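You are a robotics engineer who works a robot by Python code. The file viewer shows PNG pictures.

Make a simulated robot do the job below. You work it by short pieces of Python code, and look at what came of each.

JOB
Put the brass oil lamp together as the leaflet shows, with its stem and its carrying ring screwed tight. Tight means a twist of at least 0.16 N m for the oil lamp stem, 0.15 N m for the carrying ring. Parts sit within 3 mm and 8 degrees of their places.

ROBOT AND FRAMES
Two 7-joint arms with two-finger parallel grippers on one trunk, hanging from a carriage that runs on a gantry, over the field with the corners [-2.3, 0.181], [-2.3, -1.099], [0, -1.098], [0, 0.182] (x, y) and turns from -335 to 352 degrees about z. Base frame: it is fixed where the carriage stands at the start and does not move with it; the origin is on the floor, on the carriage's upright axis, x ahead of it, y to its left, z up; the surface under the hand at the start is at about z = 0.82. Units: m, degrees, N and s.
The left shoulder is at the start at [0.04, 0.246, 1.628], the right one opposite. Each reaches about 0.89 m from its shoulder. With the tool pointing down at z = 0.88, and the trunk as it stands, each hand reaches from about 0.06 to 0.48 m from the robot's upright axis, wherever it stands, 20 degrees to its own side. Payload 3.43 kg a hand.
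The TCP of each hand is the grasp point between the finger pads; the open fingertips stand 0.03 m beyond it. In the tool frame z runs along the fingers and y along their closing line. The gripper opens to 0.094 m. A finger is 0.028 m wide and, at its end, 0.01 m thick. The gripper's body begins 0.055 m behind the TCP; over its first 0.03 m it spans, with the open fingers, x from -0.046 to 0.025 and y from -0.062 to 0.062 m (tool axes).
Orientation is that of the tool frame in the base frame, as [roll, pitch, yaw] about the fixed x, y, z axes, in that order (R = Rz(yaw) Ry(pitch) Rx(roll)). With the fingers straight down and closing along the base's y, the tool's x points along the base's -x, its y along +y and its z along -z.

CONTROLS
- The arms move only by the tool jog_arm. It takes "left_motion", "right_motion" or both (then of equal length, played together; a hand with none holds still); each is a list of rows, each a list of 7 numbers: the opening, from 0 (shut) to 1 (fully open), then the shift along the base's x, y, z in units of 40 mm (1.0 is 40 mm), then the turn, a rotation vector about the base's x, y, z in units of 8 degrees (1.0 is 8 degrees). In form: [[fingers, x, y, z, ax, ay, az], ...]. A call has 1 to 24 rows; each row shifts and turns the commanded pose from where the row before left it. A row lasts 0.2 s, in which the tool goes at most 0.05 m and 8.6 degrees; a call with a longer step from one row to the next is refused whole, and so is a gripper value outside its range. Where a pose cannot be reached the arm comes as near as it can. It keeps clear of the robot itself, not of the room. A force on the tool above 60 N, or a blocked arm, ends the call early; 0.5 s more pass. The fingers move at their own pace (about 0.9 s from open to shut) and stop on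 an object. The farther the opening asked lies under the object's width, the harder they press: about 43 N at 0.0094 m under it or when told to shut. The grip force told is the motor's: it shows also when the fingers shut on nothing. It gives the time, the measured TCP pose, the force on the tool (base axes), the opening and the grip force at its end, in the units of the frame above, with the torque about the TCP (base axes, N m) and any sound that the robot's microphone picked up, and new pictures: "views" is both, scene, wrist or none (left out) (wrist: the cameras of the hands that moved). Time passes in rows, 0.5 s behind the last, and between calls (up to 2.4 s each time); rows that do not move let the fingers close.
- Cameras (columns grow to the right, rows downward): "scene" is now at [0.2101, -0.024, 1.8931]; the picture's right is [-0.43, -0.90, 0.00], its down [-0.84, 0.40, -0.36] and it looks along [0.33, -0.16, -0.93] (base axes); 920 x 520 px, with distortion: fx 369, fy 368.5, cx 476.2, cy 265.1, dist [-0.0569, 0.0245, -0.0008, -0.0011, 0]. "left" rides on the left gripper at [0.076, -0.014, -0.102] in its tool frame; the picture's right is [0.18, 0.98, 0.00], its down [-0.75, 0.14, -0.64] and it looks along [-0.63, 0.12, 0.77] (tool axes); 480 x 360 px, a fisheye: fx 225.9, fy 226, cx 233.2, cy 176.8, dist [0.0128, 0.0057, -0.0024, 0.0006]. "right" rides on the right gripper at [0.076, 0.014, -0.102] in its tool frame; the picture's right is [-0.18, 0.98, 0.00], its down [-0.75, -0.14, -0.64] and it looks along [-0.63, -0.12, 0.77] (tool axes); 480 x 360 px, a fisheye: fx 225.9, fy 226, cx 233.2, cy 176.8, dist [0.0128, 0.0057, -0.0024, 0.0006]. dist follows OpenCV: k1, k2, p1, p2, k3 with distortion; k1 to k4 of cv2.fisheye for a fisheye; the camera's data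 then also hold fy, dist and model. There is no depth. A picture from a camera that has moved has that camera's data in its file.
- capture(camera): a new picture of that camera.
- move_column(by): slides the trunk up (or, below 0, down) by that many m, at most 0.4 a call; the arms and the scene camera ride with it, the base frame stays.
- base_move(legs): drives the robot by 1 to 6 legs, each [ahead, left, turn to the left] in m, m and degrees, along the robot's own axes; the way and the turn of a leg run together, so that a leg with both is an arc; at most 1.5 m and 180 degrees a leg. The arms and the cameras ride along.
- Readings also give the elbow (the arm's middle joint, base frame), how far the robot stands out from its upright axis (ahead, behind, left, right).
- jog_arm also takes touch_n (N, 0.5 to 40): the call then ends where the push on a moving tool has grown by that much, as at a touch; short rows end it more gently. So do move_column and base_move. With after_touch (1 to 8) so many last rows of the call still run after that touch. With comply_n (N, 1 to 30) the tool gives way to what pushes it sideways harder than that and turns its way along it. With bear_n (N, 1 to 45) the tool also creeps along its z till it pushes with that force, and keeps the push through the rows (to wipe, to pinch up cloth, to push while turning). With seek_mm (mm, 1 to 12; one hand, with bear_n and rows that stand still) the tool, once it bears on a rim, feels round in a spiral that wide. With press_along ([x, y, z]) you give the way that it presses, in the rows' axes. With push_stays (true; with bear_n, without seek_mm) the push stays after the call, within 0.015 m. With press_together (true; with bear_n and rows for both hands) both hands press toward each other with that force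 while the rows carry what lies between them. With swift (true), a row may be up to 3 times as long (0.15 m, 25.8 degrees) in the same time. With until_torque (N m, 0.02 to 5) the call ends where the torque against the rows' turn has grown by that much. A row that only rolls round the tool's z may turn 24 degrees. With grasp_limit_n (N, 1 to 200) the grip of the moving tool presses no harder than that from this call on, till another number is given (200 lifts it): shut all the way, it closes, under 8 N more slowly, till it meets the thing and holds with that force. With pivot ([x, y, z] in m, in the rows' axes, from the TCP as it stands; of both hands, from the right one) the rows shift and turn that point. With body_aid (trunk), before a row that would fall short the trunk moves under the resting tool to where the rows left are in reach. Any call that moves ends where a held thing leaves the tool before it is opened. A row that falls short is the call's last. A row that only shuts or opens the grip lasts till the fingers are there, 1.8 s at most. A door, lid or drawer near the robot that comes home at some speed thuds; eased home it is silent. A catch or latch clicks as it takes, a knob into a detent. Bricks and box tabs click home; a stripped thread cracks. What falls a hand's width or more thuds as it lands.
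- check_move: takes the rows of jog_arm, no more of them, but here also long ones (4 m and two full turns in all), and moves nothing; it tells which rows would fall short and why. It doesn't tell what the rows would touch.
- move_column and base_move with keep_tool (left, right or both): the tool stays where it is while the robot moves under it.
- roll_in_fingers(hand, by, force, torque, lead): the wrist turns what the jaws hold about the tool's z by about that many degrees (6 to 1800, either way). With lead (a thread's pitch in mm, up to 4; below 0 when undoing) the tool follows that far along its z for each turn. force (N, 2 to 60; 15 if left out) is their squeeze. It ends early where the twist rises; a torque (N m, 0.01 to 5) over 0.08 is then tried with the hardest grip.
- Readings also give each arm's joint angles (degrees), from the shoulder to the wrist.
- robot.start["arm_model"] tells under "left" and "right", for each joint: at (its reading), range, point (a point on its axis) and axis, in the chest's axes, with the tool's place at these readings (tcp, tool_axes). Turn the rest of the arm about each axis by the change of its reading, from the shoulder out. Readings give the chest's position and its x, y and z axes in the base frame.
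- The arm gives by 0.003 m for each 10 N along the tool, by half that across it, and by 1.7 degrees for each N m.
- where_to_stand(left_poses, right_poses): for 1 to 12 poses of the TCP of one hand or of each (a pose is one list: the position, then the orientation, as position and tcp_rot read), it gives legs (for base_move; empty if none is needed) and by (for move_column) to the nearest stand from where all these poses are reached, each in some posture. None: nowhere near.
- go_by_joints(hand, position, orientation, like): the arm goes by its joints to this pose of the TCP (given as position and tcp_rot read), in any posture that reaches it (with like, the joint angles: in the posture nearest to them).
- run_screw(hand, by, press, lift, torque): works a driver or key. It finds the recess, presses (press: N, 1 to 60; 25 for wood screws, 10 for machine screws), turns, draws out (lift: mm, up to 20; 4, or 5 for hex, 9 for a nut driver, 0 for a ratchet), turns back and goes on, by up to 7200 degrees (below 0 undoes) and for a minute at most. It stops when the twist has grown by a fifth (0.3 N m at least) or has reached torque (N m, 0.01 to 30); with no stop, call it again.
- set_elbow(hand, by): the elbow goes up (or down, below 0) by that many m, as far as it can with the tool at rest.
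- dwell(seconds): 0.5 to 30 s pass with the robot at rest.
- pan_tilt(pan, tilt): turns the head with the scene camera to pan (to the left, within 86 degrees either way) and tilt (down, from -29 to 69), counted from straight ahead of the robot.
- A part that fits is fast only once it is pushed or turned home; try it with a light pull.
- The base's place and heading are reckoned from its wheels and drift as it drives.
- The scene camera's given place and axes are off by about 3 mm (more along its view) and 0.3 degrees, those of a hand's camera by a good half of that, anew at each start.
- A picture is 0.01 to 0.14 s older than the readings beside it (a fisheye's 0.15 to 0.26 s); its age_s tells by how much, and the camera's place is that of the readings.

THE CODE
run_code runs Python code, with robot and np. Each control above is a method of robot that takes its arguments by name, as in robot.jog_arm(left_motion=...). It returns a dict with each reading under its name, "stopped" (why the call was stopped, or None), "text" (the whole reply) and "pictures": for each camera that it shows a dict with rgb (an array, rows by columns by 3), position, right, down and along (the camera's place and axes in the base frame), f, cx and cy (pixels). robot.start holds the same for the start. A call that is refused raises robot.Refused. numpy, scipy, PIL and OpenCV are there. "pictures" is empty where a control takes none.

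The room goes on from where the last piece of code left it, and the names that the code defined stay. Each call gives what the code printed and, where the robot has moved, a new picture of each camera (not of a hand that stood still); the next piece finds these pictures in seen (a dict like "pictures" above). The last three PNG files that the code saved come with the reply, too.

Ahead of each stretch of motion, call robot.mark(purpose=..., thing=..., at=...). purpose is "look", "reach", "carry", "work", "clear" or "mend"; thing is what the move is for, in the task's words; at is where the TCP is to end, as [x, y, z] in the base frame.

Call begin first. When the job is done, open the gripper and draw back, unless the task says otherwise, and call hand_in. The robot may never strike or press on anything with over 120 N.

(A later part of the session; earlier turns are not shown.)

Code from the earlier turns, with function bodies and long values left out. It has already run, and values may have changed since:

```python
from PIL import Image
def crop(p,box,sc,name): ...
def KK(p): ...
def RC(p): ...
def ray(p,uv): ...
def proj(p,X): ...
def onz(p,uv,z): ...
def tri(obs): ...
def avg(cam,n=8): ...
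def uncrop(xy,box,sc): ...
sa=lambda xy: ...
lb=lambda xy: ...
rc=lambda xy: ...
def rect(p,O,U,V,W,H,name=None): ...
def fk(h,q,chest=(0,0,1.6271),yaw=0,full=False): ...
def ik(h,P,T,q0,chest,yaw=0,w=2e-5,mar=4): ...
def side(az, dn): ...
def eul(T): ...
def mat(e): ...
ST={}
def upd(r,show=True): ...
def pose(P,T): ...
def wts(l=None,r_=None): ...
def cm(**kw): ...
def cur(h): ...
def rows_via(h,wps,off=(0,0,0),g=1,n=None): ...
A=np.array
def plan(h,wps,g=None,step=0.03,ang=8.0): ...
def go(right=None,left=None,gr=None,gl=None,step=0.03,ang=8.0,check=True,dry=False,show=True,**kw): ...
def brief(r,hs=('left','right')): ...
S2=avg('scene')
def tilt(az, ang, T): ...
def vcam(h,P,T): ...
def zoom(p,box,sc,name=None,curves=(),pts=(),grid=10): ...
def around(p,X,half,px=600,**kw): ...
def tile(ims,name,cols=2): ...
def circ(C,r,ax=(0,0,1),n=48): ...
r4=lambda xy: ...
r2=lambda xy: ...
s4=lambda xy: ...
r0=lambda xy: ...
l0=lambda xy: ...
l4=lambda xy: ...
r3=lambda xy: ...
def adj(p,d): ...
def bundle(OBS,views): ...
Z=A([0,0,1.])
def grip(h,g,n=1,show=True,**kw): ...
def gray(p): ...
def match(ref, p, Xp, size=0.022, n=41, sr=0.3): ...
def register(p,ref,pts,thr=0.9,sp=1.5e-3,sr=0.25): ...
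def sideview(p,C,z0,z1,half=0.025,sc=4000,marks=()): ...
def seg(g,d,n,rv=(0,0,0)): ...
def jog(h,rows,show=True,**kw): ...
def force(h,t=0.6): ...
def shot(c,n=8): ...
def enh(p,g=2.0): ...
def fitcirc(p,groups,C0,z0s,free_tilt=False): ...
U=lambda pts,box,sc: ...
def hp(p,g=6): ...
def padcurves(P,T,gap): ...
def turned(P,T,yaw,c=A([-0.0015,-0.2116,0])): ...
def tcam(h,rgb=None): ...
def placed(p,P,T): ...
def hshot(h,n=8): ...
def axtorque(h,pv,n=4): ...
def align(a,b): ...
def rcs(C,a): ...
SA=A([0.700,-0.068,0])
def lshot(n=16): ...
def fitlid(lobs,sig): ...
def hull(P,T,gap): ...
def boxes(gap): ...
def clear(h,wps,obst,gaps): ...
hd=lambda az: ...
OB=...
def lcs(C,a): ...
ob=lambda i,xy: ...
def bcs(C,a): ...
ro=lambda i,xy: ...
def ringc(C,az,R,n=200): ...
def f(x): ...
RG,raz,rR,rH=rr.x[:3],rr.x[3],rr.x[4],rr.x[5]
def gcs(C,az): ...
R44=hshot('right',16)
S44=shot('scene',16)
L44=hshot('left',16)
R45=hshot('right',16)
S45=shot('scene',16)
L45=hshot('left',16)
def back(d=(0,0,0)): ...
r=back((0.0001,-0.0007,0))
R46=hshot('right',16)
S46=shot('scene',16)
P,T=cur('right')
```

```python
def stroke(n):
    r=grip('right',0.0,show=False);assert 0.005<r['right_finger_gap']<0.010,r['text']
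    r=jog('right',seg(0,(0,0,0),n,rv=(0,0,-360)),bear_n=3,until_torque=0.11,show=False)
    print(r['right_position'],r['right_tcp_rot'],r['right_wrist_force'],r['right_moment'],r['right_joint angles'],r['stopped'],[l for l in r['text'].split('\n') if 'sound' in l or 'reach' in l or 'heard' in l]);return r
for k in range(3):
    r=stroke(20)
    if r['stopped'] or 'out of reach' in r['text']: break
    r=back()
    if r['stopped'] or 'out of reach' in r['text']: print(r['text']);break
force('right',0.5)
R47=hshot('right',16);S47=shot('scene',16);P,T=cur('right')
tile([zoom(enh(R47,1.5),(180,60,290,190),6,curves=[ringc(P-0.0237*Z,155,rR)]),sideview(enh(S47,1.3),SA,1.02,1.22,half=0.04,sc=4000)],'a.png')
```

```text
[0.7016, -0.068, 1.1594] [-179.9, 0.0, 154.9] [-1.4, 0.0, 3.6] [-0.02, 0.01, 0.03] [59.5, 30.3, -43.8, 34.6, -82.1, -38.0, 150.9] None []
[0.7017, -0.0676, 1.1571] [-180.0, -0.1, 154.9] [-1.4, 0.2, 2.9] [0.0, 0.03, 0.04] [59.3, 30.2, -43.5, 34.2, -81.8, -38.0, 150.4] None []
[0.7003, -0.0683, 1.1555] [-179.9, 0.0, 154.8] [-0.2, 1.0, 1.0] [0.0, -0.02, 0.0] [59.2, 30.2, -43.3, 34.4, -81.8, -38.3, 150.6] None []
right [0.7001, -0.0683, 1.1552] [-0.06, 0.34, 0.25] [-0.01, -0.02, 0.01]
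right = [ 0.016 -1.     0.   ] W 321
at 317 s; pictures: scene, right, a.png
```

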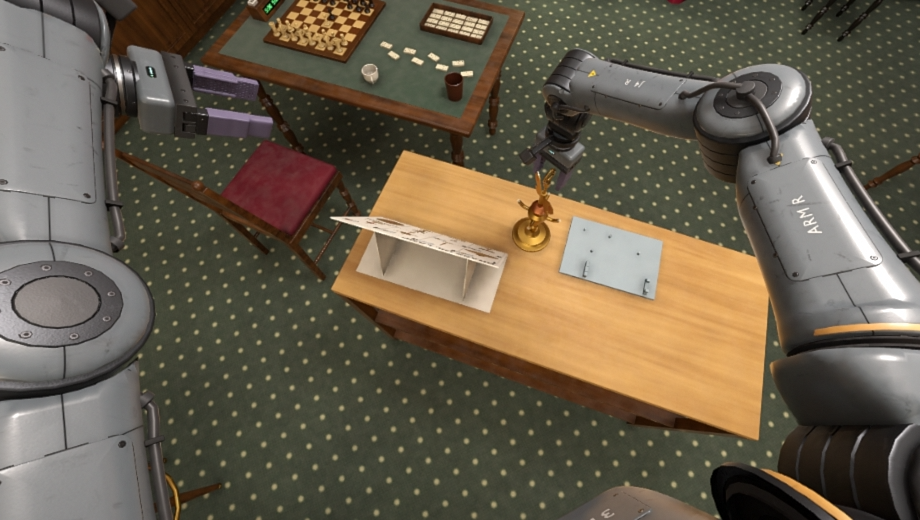

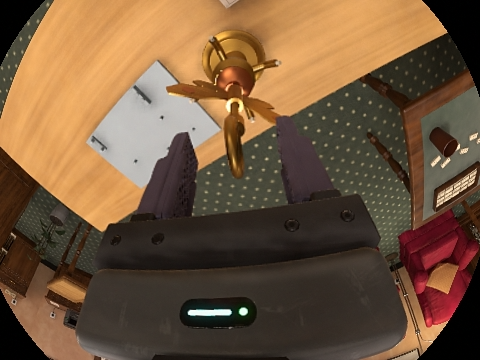

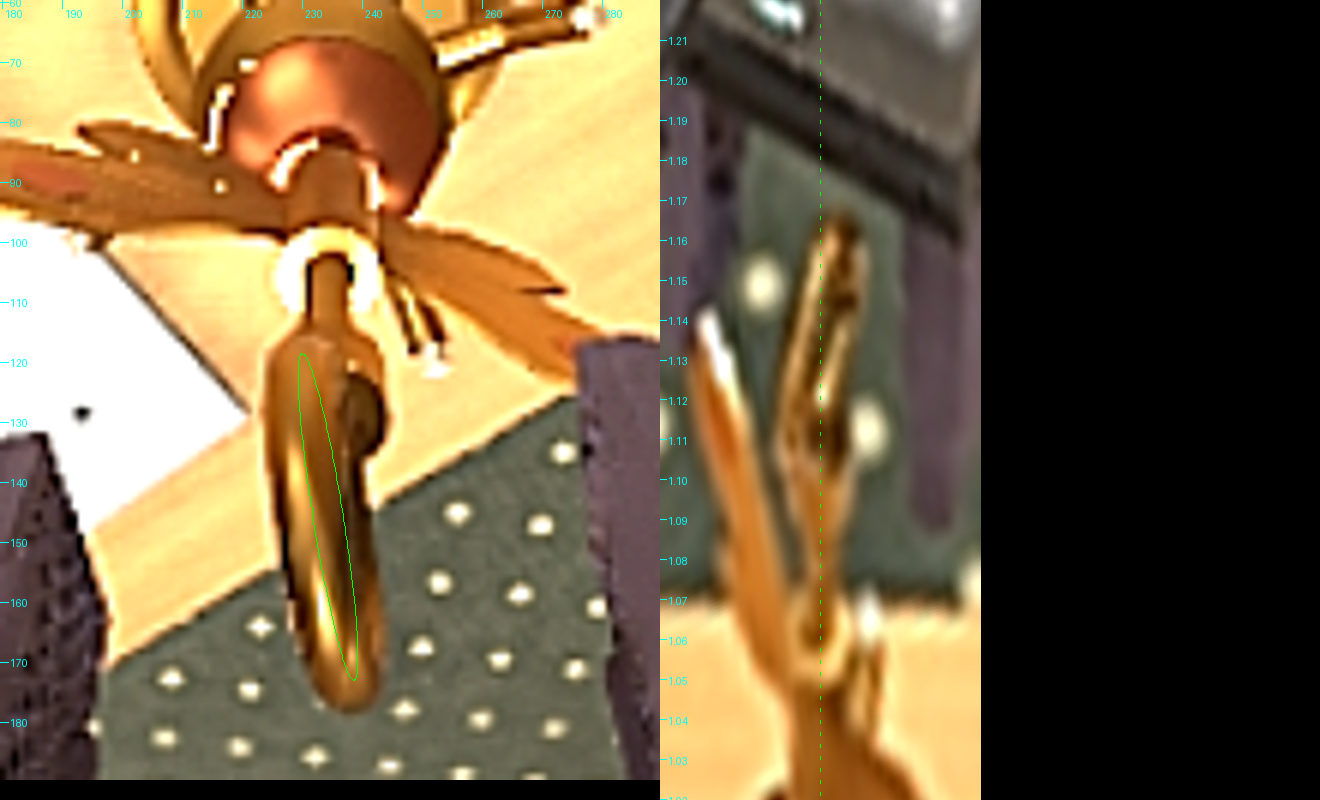

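```python
def stroke2():
    r=jog('right',seg(0,(0.0002,0.0002,0.001),1)+seg(0,(0,0,0),1),show=False);assert 0.005<r['right_finger_gap']<0.010,r['text']
    r=jog('right',seg(0,(0,0,0),24,rv=(0,0,-360)),bear_n=4,until_torque=0.10);return r
r=stroke2()
force('right',0.5)
R48=hshot('right',16);S48=shot('scene',16);L48=hshot('left',16);P,T=cur('right')
tile([sideview(enh(p,1.3),SA,1.02,1.22,half=0.04,sc=4000) for p in (L48,S48,R48)],'b.png',4)
```

```text
clock: 319.4
right_position: [0.7017, -0.0674, 1.1578]
right_tcp_rot: [180.0, 0.2, 109.5]
right_wrist_force: [1.0, -1.3, 0.2]
right_moment: [-0.02, -0.02, -0.17]
right_finger_gap: 0.007
right_gripper_force: 42.3
right_joint angles: [81.5, 33.5, -113.5, 48.3, -63.8, 12.7, -135.3]
right_elbow: [0.5193, -0.2642, 1.5391]
right joints allow a turn about the tool's z of: [340.0, -50.0]
chest position: [-0.0019, -0.2122, 1.5961]
stops so far: 1
stopped in row 5 (right hand): the torque grew by the amount asked; the commanded pose is now the measured one
stopped: stopped in row 5 (right hand): the torque grew by the amount asked; the commanded pose is now the measured one
right [0.7017, -0.0674, 1.1578] [0.14, -0.25, -0.32] [0.0, -0.02, -0.21]
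right = [-0.828 -0.56   0.   ] W 321
right = [ 0.016 -1.     0.   ] W 321
right = [-0.989 -0.147  0.   ] W 321
at 320 s; pictures: scene, right, b.png
```

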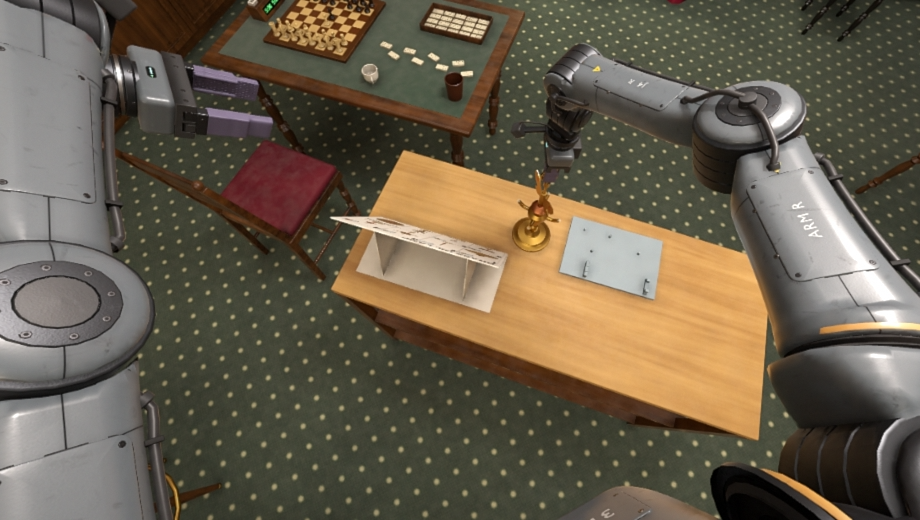

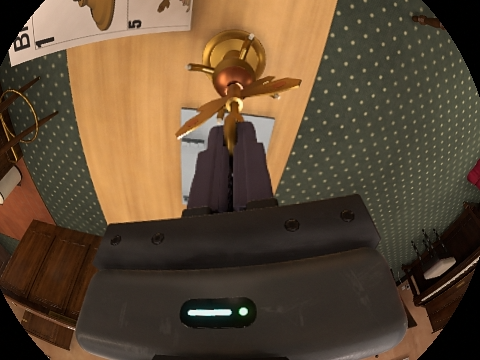

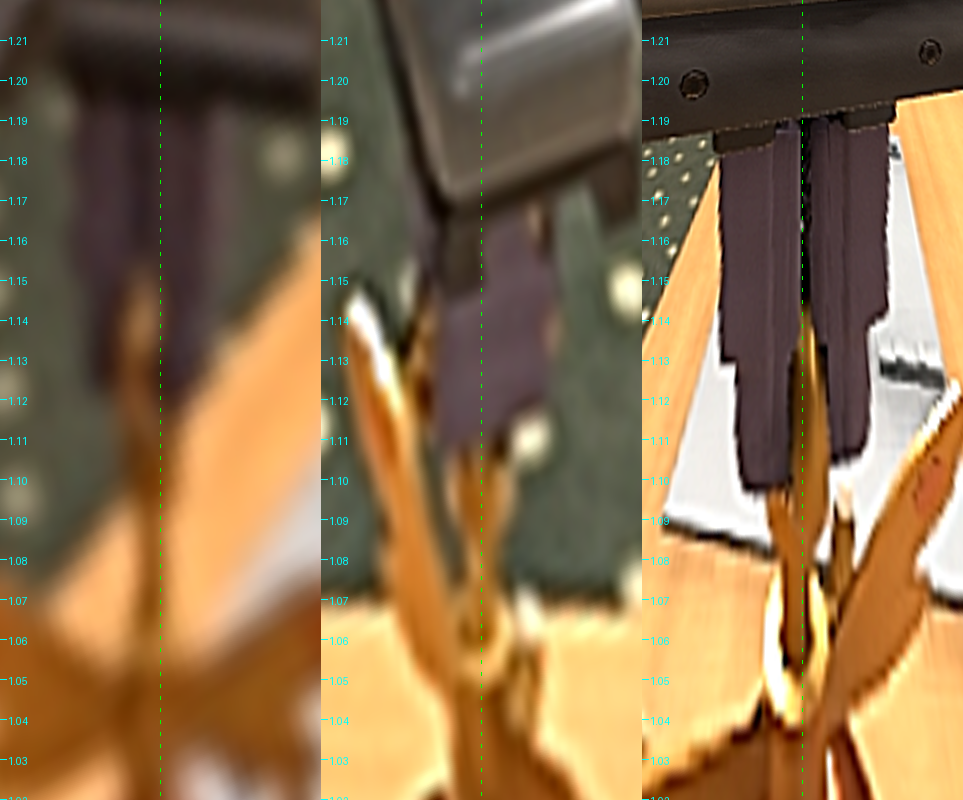

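```python
r=jog('right',seg(0,(0,0,0),3,rv=(0,0,-1))+seg(0,(0,0,0),3)+seg(0,(0,0,0),5,rv=(0,0,-4)),bear_n=10,push_stays=True)
axtorque('right',A([0,0,-0.06]),3)
R49=hshot('right',16);S49=shot('scene',16)
def topview(p,z,half=0.08,n=560): return Image.fromarray(rect(p,SA+A([half,half,z]),(0,-2*half,0),(-2*half,0,0),n,n))
tile([topview(enh(p,1.3),1.07) for p in (R44,R48,R49)],'a.png',3)
```

```text
clock: 322.4
right_position: [0.7012, -0.0663, 1.1572]
right_tcp_rot: [-179.8, 0.1, 105.6]
right_wrist_force: [-3.4, -1.9, 9.8]
right_still pressing with: 10
right_moment: [-0.04, 0.05, 0.23]
right_finger_gap: 0.007
right_gripper_force: 42.8
right_joint angles: [81.0, 33.2, -112.5, 47.4, -64.4, 12.4, -132.0]
right_elbow: [0.521, -0.2615, 1.5378]
right joints allow a turn about the tool's z of: [360.0, -60.0]
chest position: [-0.0018, -0.2123, 1.5962]
stops so far: 1
stopped: None
F,M about axis [-3.657 -2.193  9.883  0.132 -0.179  0.2  ] Mz [0.22 0.18 0.2 ]
at 324 s; pictures: scene, right, a.png
```

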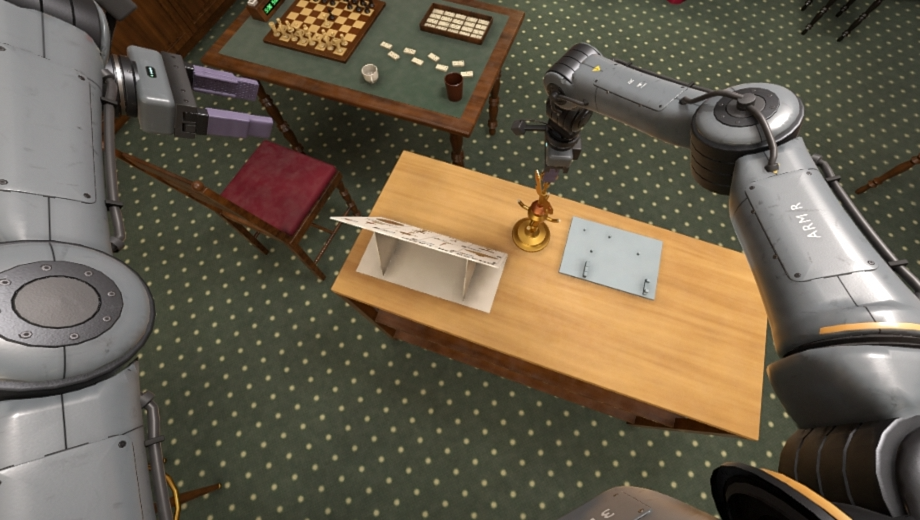

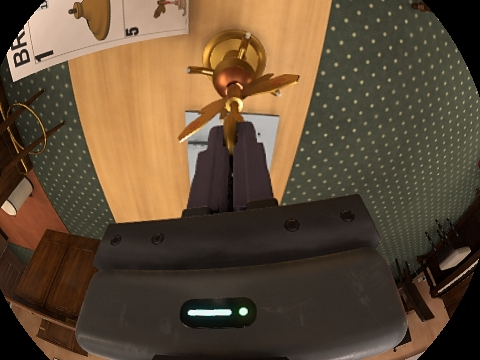

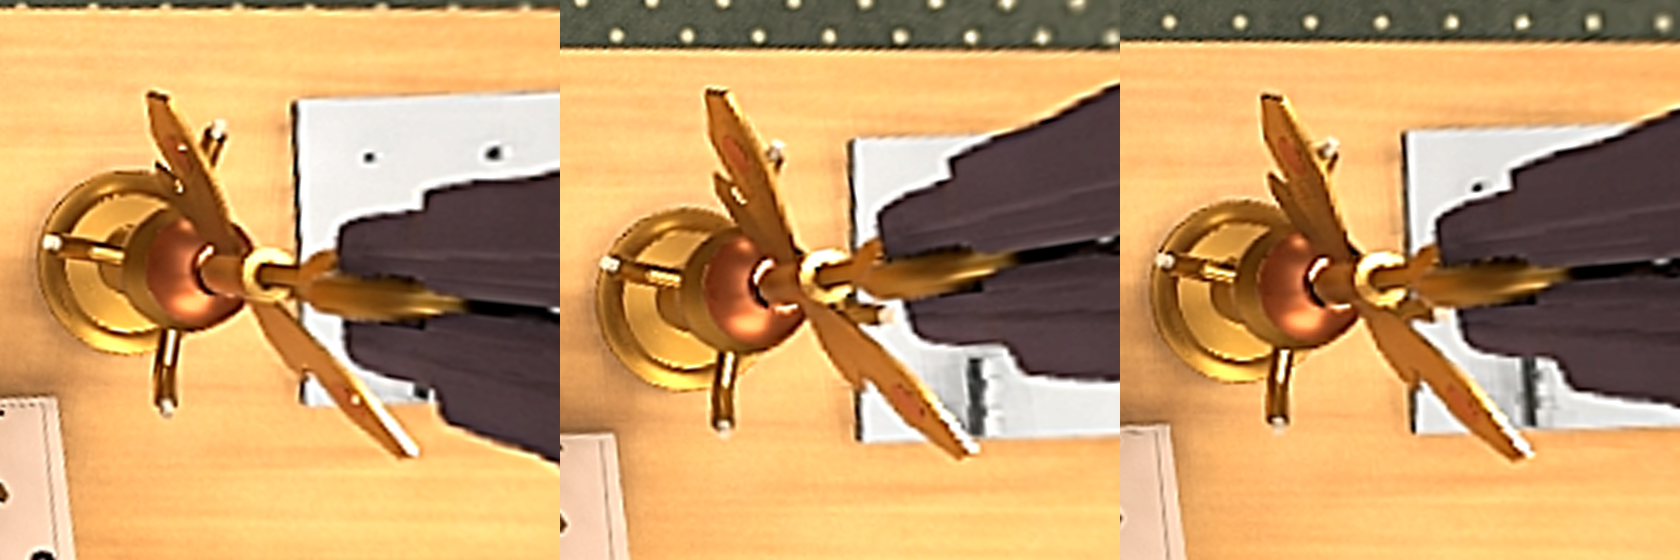

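```python
r=jog('right',seg(0,(-0.0009,-0.0005,0),5,rv=(0,0,-4)),bear_n=10,push_stays=True)
axtorque('right',A([0,0,-0.06]),4)
R50=hshot('right',16)
tile([topview(enh(p,1.3),1.07) for p in (R49,R50)],'a.png',3)
```

```text
clock: 325.1
right_position: [0.701, -0.0663, 1.1571]
right_tcp_rot: [-179.9, 0.1, 101.4]
right_wrist_force: [-1.8, -1.1, 11.9]
right_still pressing with: 10
right_moment: [0.0, 0.0, 0.24]
right_finger_gap: 0.007
right_gripper_force: 43.0
right_joint angles: [80.6, 33.5, -111.3, 47.4, -64.8, 11.5, -128.2]
right_elbow: [0.5257, -0.2674, 1.5372]
right joints allow a turn about the tool's z of: [330.0, -60.0]
chest position: [-0.0011, -0.2112, 1.596]
stops so far: 1
stopped: None
F,M about axis [-1.165 -1.203  9.415  0.065 -0.067  0.24 ] Mz [0.26 0.22 0.22 0.26]
at 327 s; pictures: scene, right, a.png
```

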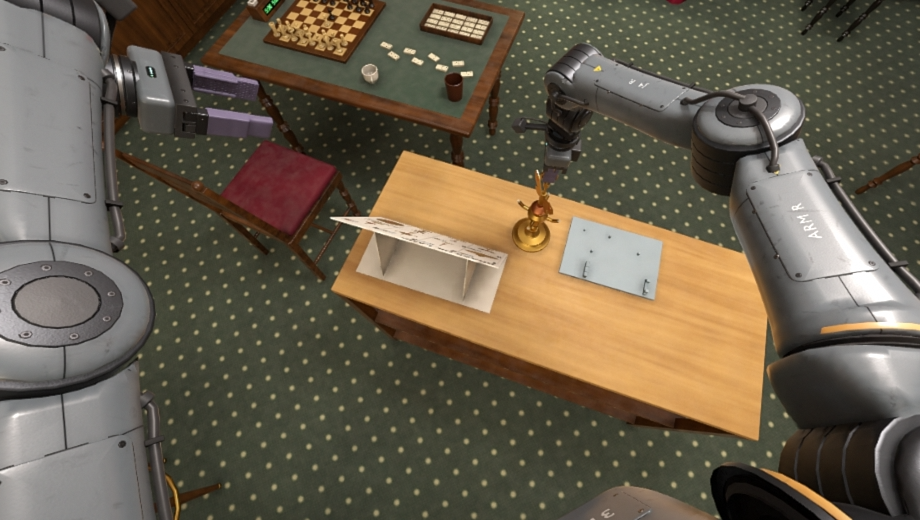

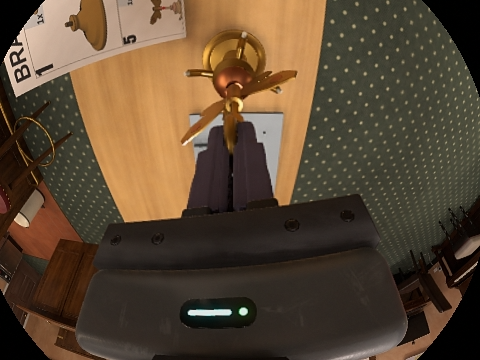

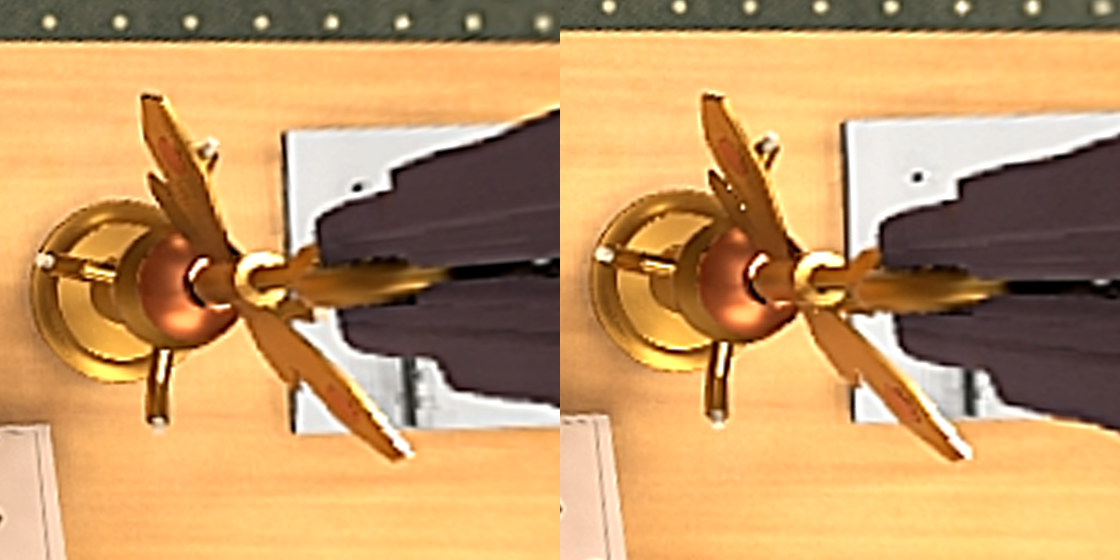

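```python
RA=A([0.7013,-0.0675,0]);ringaz=101.4
def lamp(rot,rotb=None):
    rotb=rot if rotb is None else rotb
    return {'wing':A([RA+sg*u*hd(35+rotb)+(z+0.186)*Z for sg in(1,-1) for u,z in((0,.874),(0,.85),(.0596,.891),(.0656,.878),(.04,.886),(.025,.874),(.055,.86),(.043,.84),(.035,.832))]),
    'other':A([RA+hd(80+rot+90*k)*r_+z*Z for k in (0,1,3) for r_,z in((.03,.952),(.042,.956),(.053,.964),(.064,.973))]),
    'pushed':A([RA+hd(260+rot)*r_+np.interp(r_,[.03,.042,.059,.064],[.952,.956,.968,.973])*Z for r_ in np.linspace(.03,.064,30)]),
    'body':np.r_[circ(RA+.962*Z,.0285),circ(RA+.986*Z,.023)],'ring':ringc(RA+1.134*Z,ringaz,.022,24),'leaflet':OB['leaflet']}
def dists(P,T,obs,gap=0):
    o={}
    for k,pts in obs.items():
        l=(pts-P)@T;o[k]=round(float(min(np.linalg.norm(np.maximum(0,np.maximum(A(lo)-l,l-A(hi))),axis=1).min() for lo,hi in boxes(gap))),4)
    return o
def pushpose(a,az=57,dn=30):
    T_=side(az,dn);return RA+0.053*hd(a)+0.961*Z-0.03*T_[:,2]-0.010*T_[:,1],T_
for rot in (0,15,30,45,60,68):
    print(rot,dists(*pushpose(255.5+rot),lamp(rot)),dists(*pushpose(255.5+rot),lamp(rot,0))['wing'])
P,T=cur('right');P0,T0=pushpose(244)
wl=[(P+0.045*Z,None,0.02),(P0+A([-0.02,-0.065,0.17]),side(70,52),0.028),(P0-0.045*hd(57)+0.012*Z,T0,0.028),(P0,T0,0.014)]
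clear('right',wl,lamp(0),[.03,.03,0,0])
arc=[(*pushpose(a),0.004) for a in np.linspace(252,323,10)]
go(right=wl+arc,gr=0,dry=True)
```

```text
0 {'wing': 0.0454, 'other': 0.0451, 'pushed': 0.0037, 'body': 0.0184, 'ring': 0.0809, 'leaflet': 0.1453} 0.0454
15 {'wing': 0.0407, 'other': 0.0424, 'pushed': 0.0033, 'body': 0.014, 'ring': 0.0749, 'leaflet': 0.1523} 0.0442
30 {'wing': 0.0333, 'other': 0.0403, 'pushed': 0.0029, 'body': 0.0102, 'ring': 0.0664, 'leaflet': 0.1571} 0.0443
45 {'wing': 0.0253, 'other': 0.0379, 'pushed': 0.0026, 'body': 0.0069, 'ring': 0.0568, 'leaflet': 0.1575} 0.0397
60 {'wing': 0.0205, 'other': 0.0297, 'pushed': 0.0023, 'body': 0.005, 'ring': 0.0466, 'leaflet': 0.1554} 0.0294
68 {'wing': 0.0189, 'other': 0.0245, 'pushed': 0.0021, 'body': 0.0046, 'ring': 0.041, 'leaflet': 0.1532} 0.0245
{'wing': (0.0454, (3, 1.0, 6)), 'other': (0.0421, (3, 1.0, 6)), 'pushed': (0.0141, (3, 1.0, 5)), 'body': (0.0204, (3, 1.0, 5)), 'ring': (0.0083, (1, 0.21, 5)), 'leaflet': (0.1376, (3, 1.0, 0))}
40 rows: every row is in reach
at 327 s; pictures: scene
```

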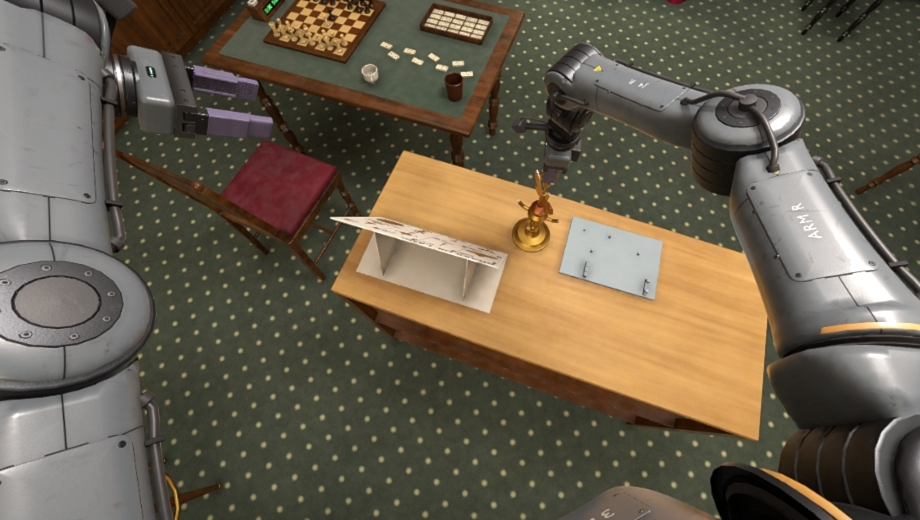

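```python
robot.mark(purpose='clear',thing='carrying ring',at=(P+0.05*Z).round(4).tolist())
r=jog('right',seg(0.35,(0,0,0),1)+seg(0.35,(0,0,0.052),3))
force('right',0.5)
R51=hshot('right',16);S51=shot('scene',16);L51=hshot('left',16)
robot.mark(purpose='reach',thing='oil reservoir',at=P0.round(4).tolist())
r=go(right=[wl[1],wl[2]+(0.0,),wl[3]],gr=0.35,grasp_limit_n=15)
force('right',0.6)
R52=hshot('right',16);S52=shot('scene',16);L52=hshot('left',16)
lm=lamp(0)
tile([zoom(enh(R52,1.3),(130,20,340,210),3,curves=[lm['pushed']]),around(enh(S51,1.3),RA+1.02*Z,50,px=630)],'a.png')
```

```text
clock: 328.8
right_position: [0.7002, -0.0671, 1.204]
right_tcp_rot: [-180.0, 0.0, 101.2]
right_wrist_force: [-0.1, 0.3, 0.5]
right_moment: [0.0, 0.02, -0.01]
right_finger_gap: 0.0333
right_gripper_force: 0.1
right_joint angles: [85.7, 37.0, -109.9, 54.2, -69.5, 10.0, -126.4]
right_elbow: [0.5302, -0.2793, 1.5625]
right joints allow a turn about the tool's z of: [310.0, -60.0]
chest position: [-0.0016, -0.2112, 1.596]
stops so far: 1
stopped: None
right [0.7002, -0.0672, 1.2037] [-0.11, 0.11, 0.09] [0.0, 0.02, 0.02]
clock: 333.2
right_position: [0.6556, -0.1339, 0.9782]
right_tcp_rot: [-179.3, -60.1, 56.1]
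right_wrist_force: [-0.6, 0.1, 0.2]
right_moment: [0.06, 0.0, 0.04]
right_finger_gap: 0.0001
right_gripper_force: 0.1
right_joint angles: [32.3, 44.6, -101.4, 52.3, 36.1, -0.2, -93.1]
right_elbow: [0.4488, -0.4141, 1.3713]
right joints allow a turn about the tool's z of: [360.0, -100.0]
chest position: [-0.0016, -0.2113, 1.5965]
stops so far: 1
stopped: None
right [0.6554, -0.1336, 0.9781] [-0.14, 0.33, -0.08] [0.0, 0.02, 0.03]
box [491, 151, 591, 251] sc 6.3
at 334 s; pictures: scene, right, a.png
```

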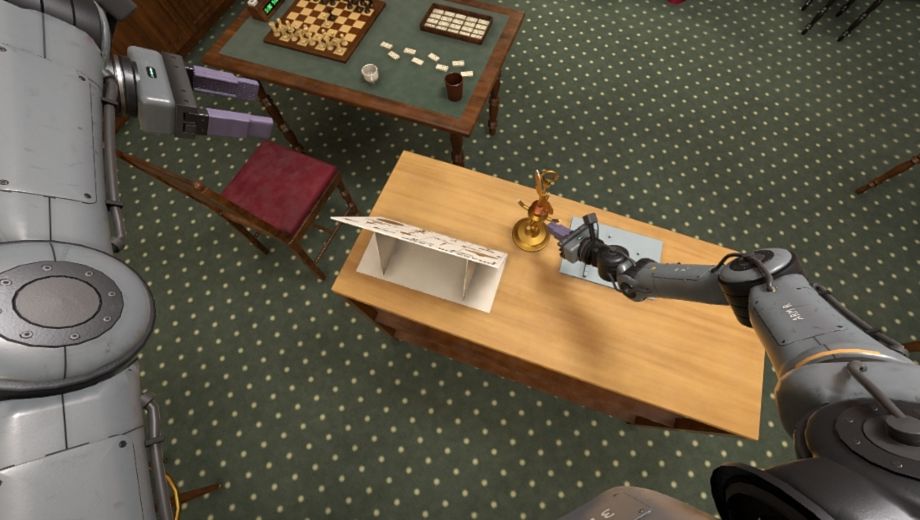

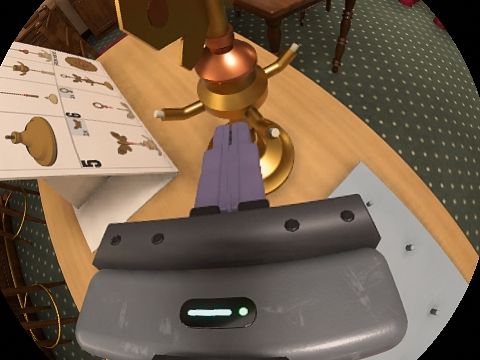

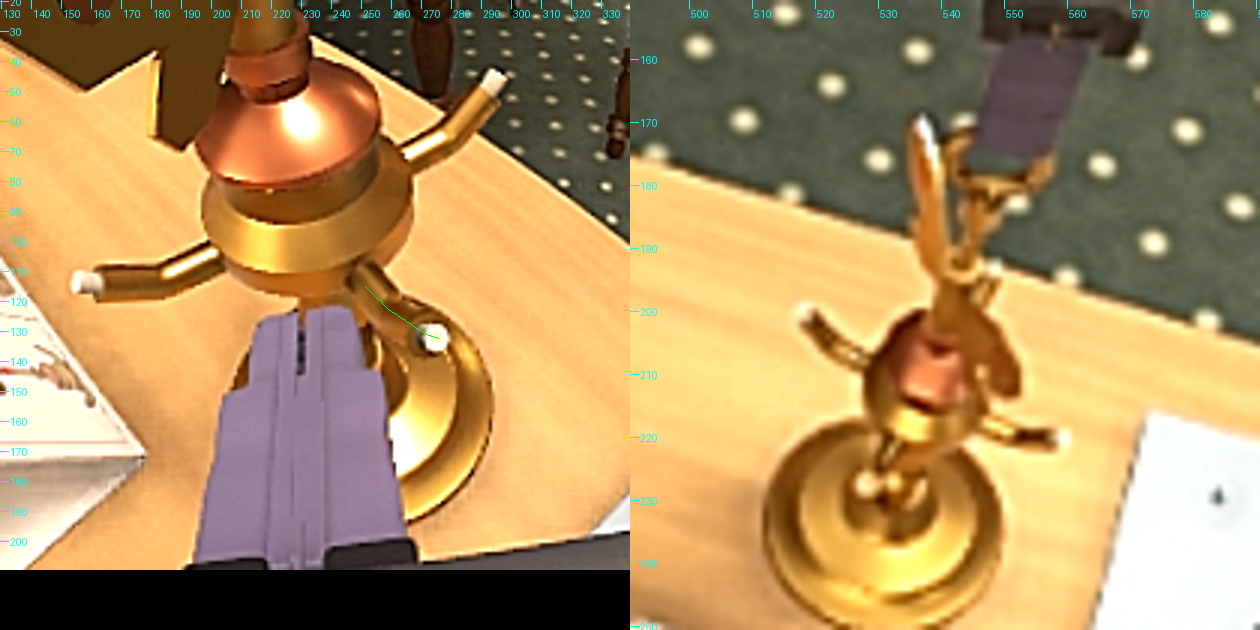

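```python
arc=[(*pushpose(a),0.006) for a in np.linspace(250,320,15)]
robot.mark(purpose='work',thing='oil reservoir',at=arc[-1][0].round(4).tolist())
r=go(right=arc,gr=0,touch_n=2.0)
force('right',0.6)
R53=hshot('right',16);S53=shot('scene',16);L53=hshot('left',16)
lm=lamp(66.4)
tile([zoom(enh(R53,1.3),(60,0,340,210),2.5,curves=[lm['pushed']],pts=lm['wing']),around(enh(S53,1.3),RA+1.02*Z,50,px=630,pts=np.r_[lm['wing'][[2,3,11,12]],lm['other'][[3,7,11]]])],'a.png')
```

```text
clock: 336.7
right_position: [0.7001, -0.1313, 0.9746]
right_tcp_rot: [179.9, -59.8, 57.5]
right_wrist_force: [-0.5, 0.2, -0.7]
right_moment: [0.0, 0.01, 0.01]
right_finger_gap: 0.0001
right_gripper_force: 0.1
right_joint angles: [33.1, 39.3, -99.1, 37.4, 33.0, 8.6, -89.0]
right_elbow: [0.4416, -0.3836, 1.3607]
right joints allow a turn about the tool's z of: [360.0, -110.0]
chest position: [-0.0015, -0.2112, 1.5965]
stops so far: 1
stopped in row 12 (right hand): the force on the tool changed by as much as was asked; the commanded pose now lies on the row's line, as far along as the tool got
stopped: stopped in row 12 (right hand): the force on the tool changed by as much as was asked; the commanded pose now lies on the row's line, as far along as the tool got
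right [0.7, -0.1312, 0.9746] [-0.46, -0.26, 0.08] [-0.03, -0.02, -0.01]
box [491, 151, 591, 251] sc 6.3
at 337 s; pictures: scene, right, a.png
```

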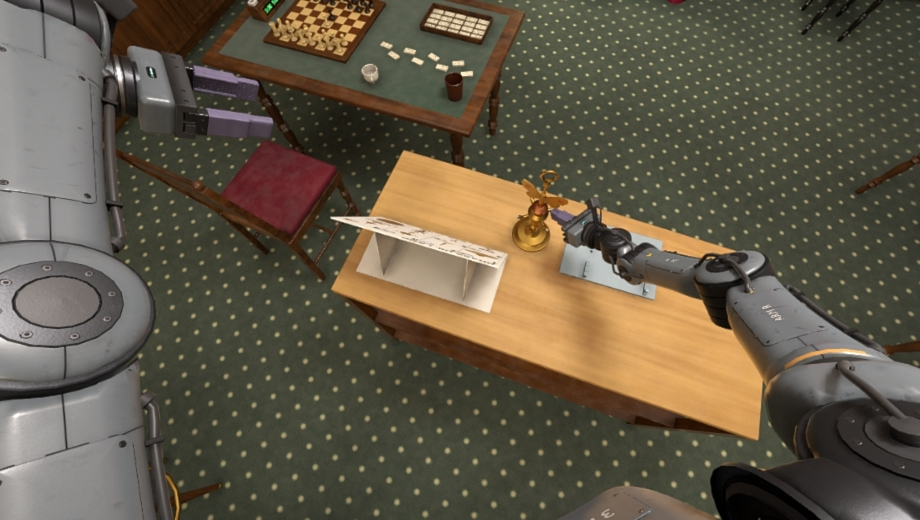

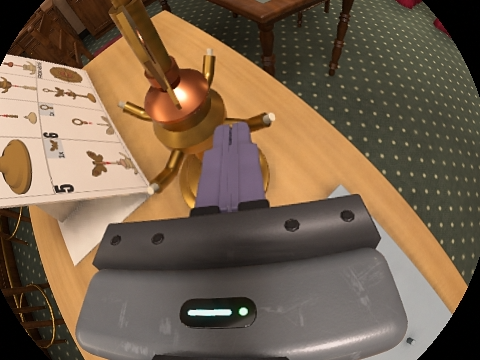

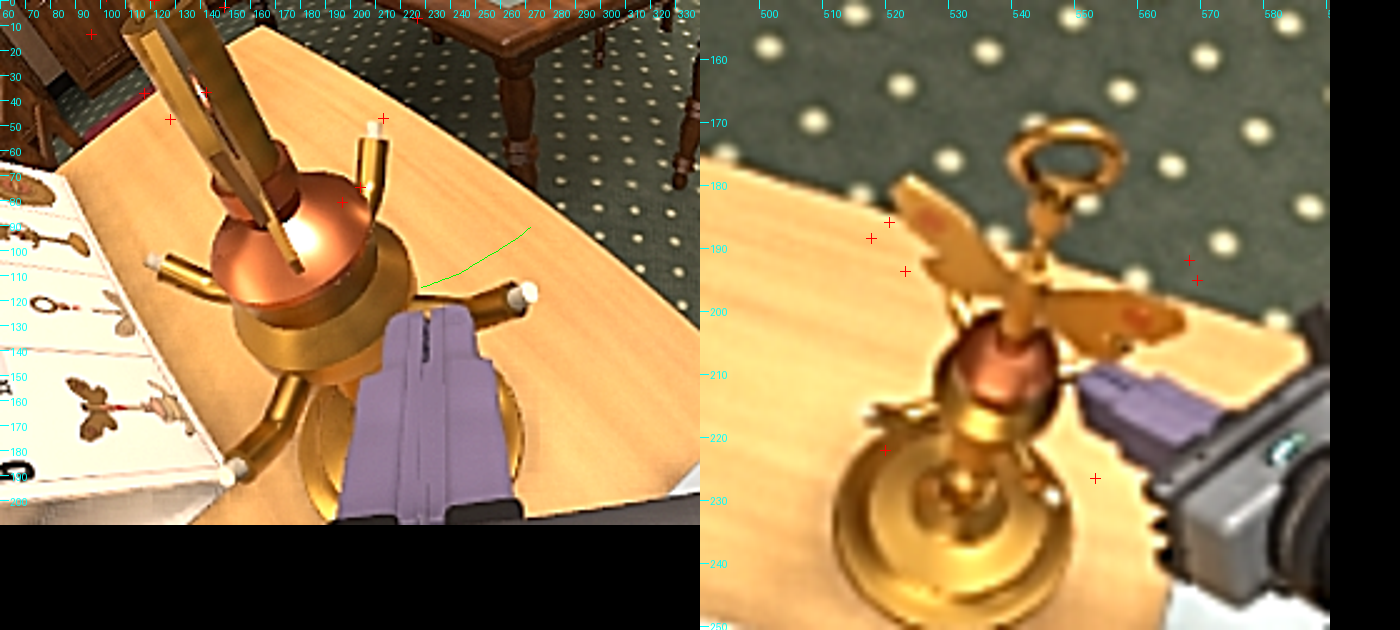

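```python
def azim(d): return np.degrees(np.arctan2(d[1],d[0]))
w=onz(R53,U([(528,291),(374,125),(151,261),(230,474)],(60,0),2.5),0.973);print(w.mean(0),azim(w[0]-w[2])%360,azim(w[1]-w[3])%360)
ss=lambda xy,z:onz(S53,uncrop((xy[0]-700,xy[1]),(491,151),6.3),z)
print('wing',azim(ss((908,176),1.077)-ss((1178,308),1.077)),'dots',azim(ss((933,221),1.057)-ss((1137,320),1.057)))
P,T=cur('right');print('pusher',azim(P+0.03*T[:,2]+0.01*T[:,1]-RA)%360)
C=onz(S53,uncrop((366,159),(491,151),6.3),1.134)
tile([around(enh(S53,1.3),C,14,px=420,curves=[ringc(C,a,rR,48)]) for a in (95,101.4,108)],'a.png',3)
```

```text
[ 0.7014 -0.0692  0.973 ] 307.93047185708105 37.61437865607777
wing 79.14373204244106 dots 79.48665562060609
pusher 294.06656024510363
box [535, 162, 563, 190] sc 15.0
box [535, 162, 563, 190] sc 15.0
box [535, 162, 563, 190] sc 15.0
at 337 s; pictures: a.png
```

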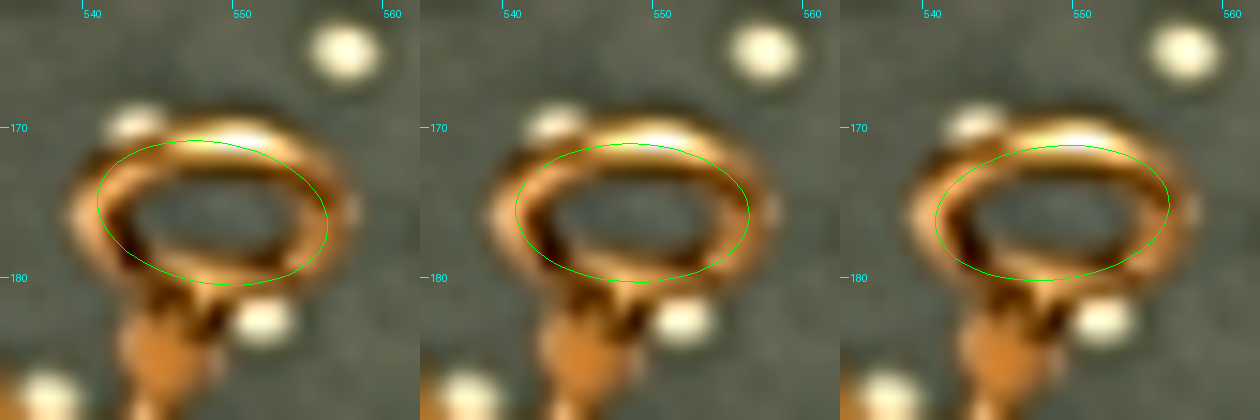

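```python
arc=[(*pushpose(a),0.006) for a in np.linspace(298,323,9)]
robot.mark(purpose='work',thing='oil reservoir',at=arc[-1][0].round(4).tolist())
r=go(right=arc,gr=0,touch_n=3.0)
force('right',0.6)
R54=hshot('right',16);S54=shot('scene',16)
lm=lamp(67.5)
tile([zoom(enh(R54,1.3),(60,0,340,250),2.5,curves=[lm['pushed']],pts=np.r_[lm['wing'],lm['other'][[3,7,11]]]),around(enh(S54,1.3),RA+1.02*Z,50,px=630,pts=np.r_[lm['wing'][[2,3,11,12]],lm['other'][[3,7,11]]])],'a.png')
```

```text
clock: 339.5
right_position: [0.7225, -0.1148, 0.9772]
right_tcp_rot: [179.9, -59.8, 56.9]
right_wrist_force: [-0.5, 0.1, 0.4]
right_moment: [0.02, -0.02, 0.02]
right_finger_gap: 0.0001
right_gripper_force: 0.0
right_joint angles: [33.9, 33.6, -96.6, 26.6, 30.5, 13.7, -87.5]
right_elbow: [0.4323, -0.3556, 1.3424]
right joints allow a turn about the tool's z of: [360.0, -110.0]
chest position: [-0.0015, -0.2112, 1.5965]
stops so far: 1
stopped: None
right [0.7225, -0.1148, 0.9772] [-0.34, -0.28, 0.7] [0.03, -0.02, -0.01]
box [491, 151, 591, 251] sc 6.3
at 340 s; pictures: scene, right, a.png
```

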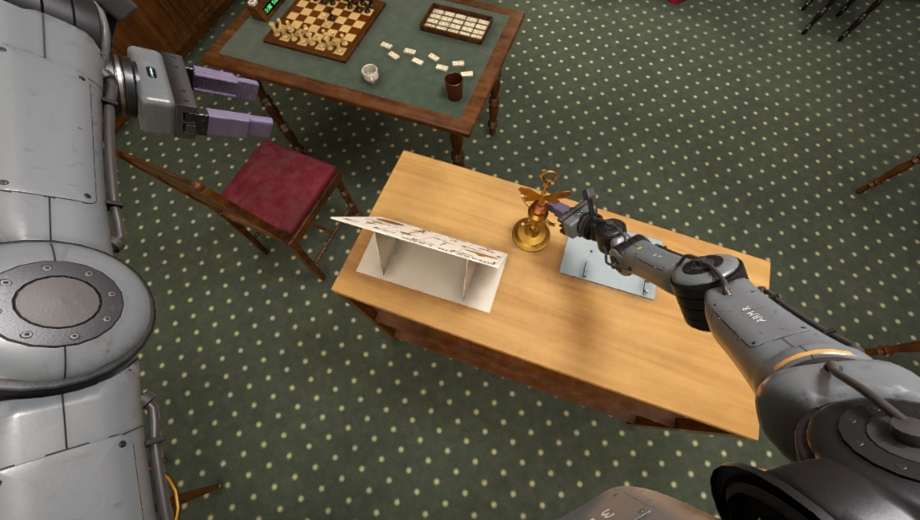

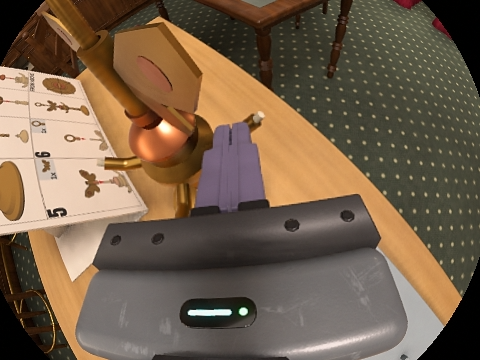

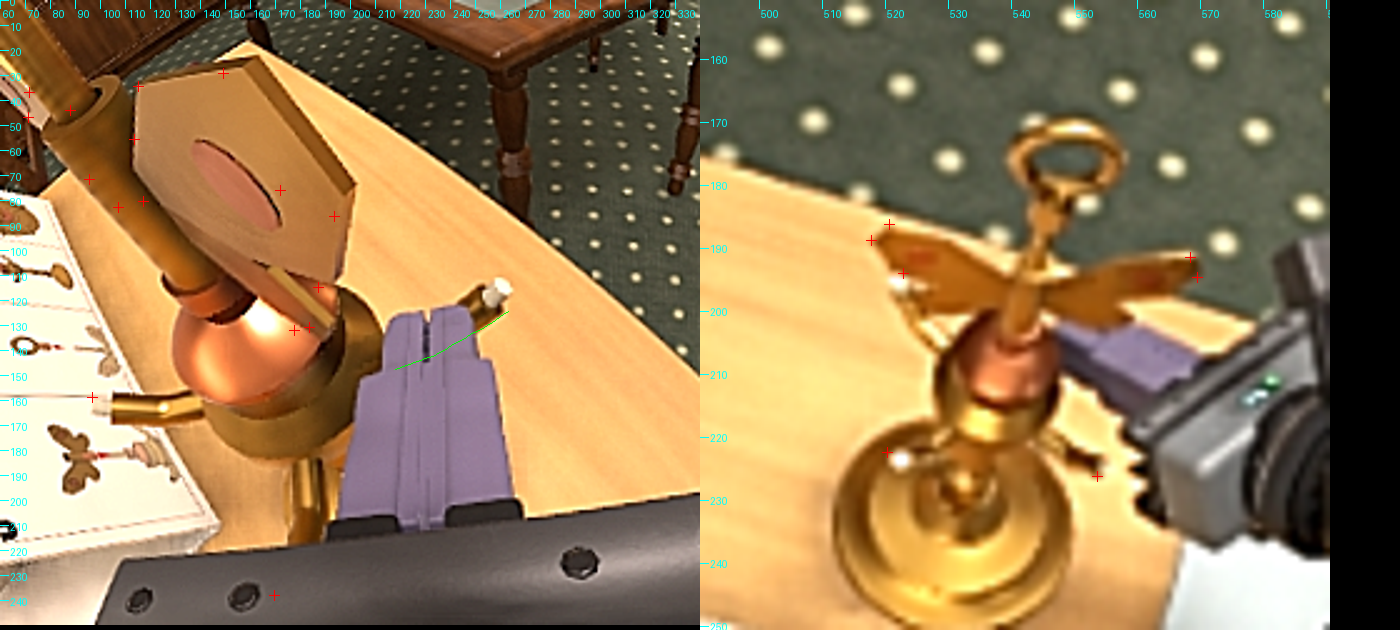

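```python
P,T=cur('right')
wl=[(P+A([0.0,-0.06,0.008]),None,0.016),(A([0.655,-0.235,1.08]),side(62,18),0.026,1.0)]
clear('right',wl,lamp(73,70),[0,.094])
robot.mark(purpose='clear',thing='brass oil lamp',at=[0.655,-0.235,1.08])
r=go(right=wl,gr=0,grasp_limit_n=200)
force('right',1.0)
R55=hshot('right',16);S55=shot('scene',16);L55=hshot('left',16)
tile([sideview(enh(p,1.2),RA,0.78,1.18,half=0.085,sc=2600) for p in (R55,S55,L55)],'a.png',3)
tile([Image.fromarray(rect(p,A([0.9,0.48,0.82]),(0,-1.1,0),(-0.6,0,0),1100,600)) for p in (S2,S55)],'b.png',1)
print(ST['left_finger_gap'],ST['right_finger_gap'])
```

```text
{'wing': (0.0196, (0, 0.0, 2)), 'other': (0.0108, (1, 0.07, 6)), 'pushed': (0.0055, (0, 0.0, 5)), 'body': (0.0054, (0, 0.0, 6)), 'ring': (0.0395, (0, 0.0, 2)), 'leaflet': (0.1535, (0, 0.0, 0))}
clock: 342.5
right_position: [0.6549, -0.2349, 1.0805]
right_tcp_rot: [179.6, -72.1, 62.1]
right_wrist_force: [-0.4, 0.7, 0.1]
right_moment: [-0.01, 0.0, 0.0]
right_finger_gap: 0.0935
right_gripper_force: 0.1
right_joint angles: [26.7, 63.8, -100.5, 69.2, 54.1, 9.1, -96.7]
right_elbow: [0.4578, -0.509, 1.4341]
right joints allow a turn about the tool's z of: [360.0, -80.0]
chest position: [-0.0015, -0.2111, 1.5965]
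stops so far: 1
stopped: None
right [0.6551, -0.2349, 1.0803] [-0.22, 0.22, 0.09] [0.02, 0.01, 0.0]
right = [ 0.96  -0.279  0.   ] W 443
right = [ 0.017 -1.     0.   ] W 443
right = [-0.829 -0.559  0.   ] W 443
0.0656 0.0935
at 343 s; pictures: scene, right, a.png, b.png
```

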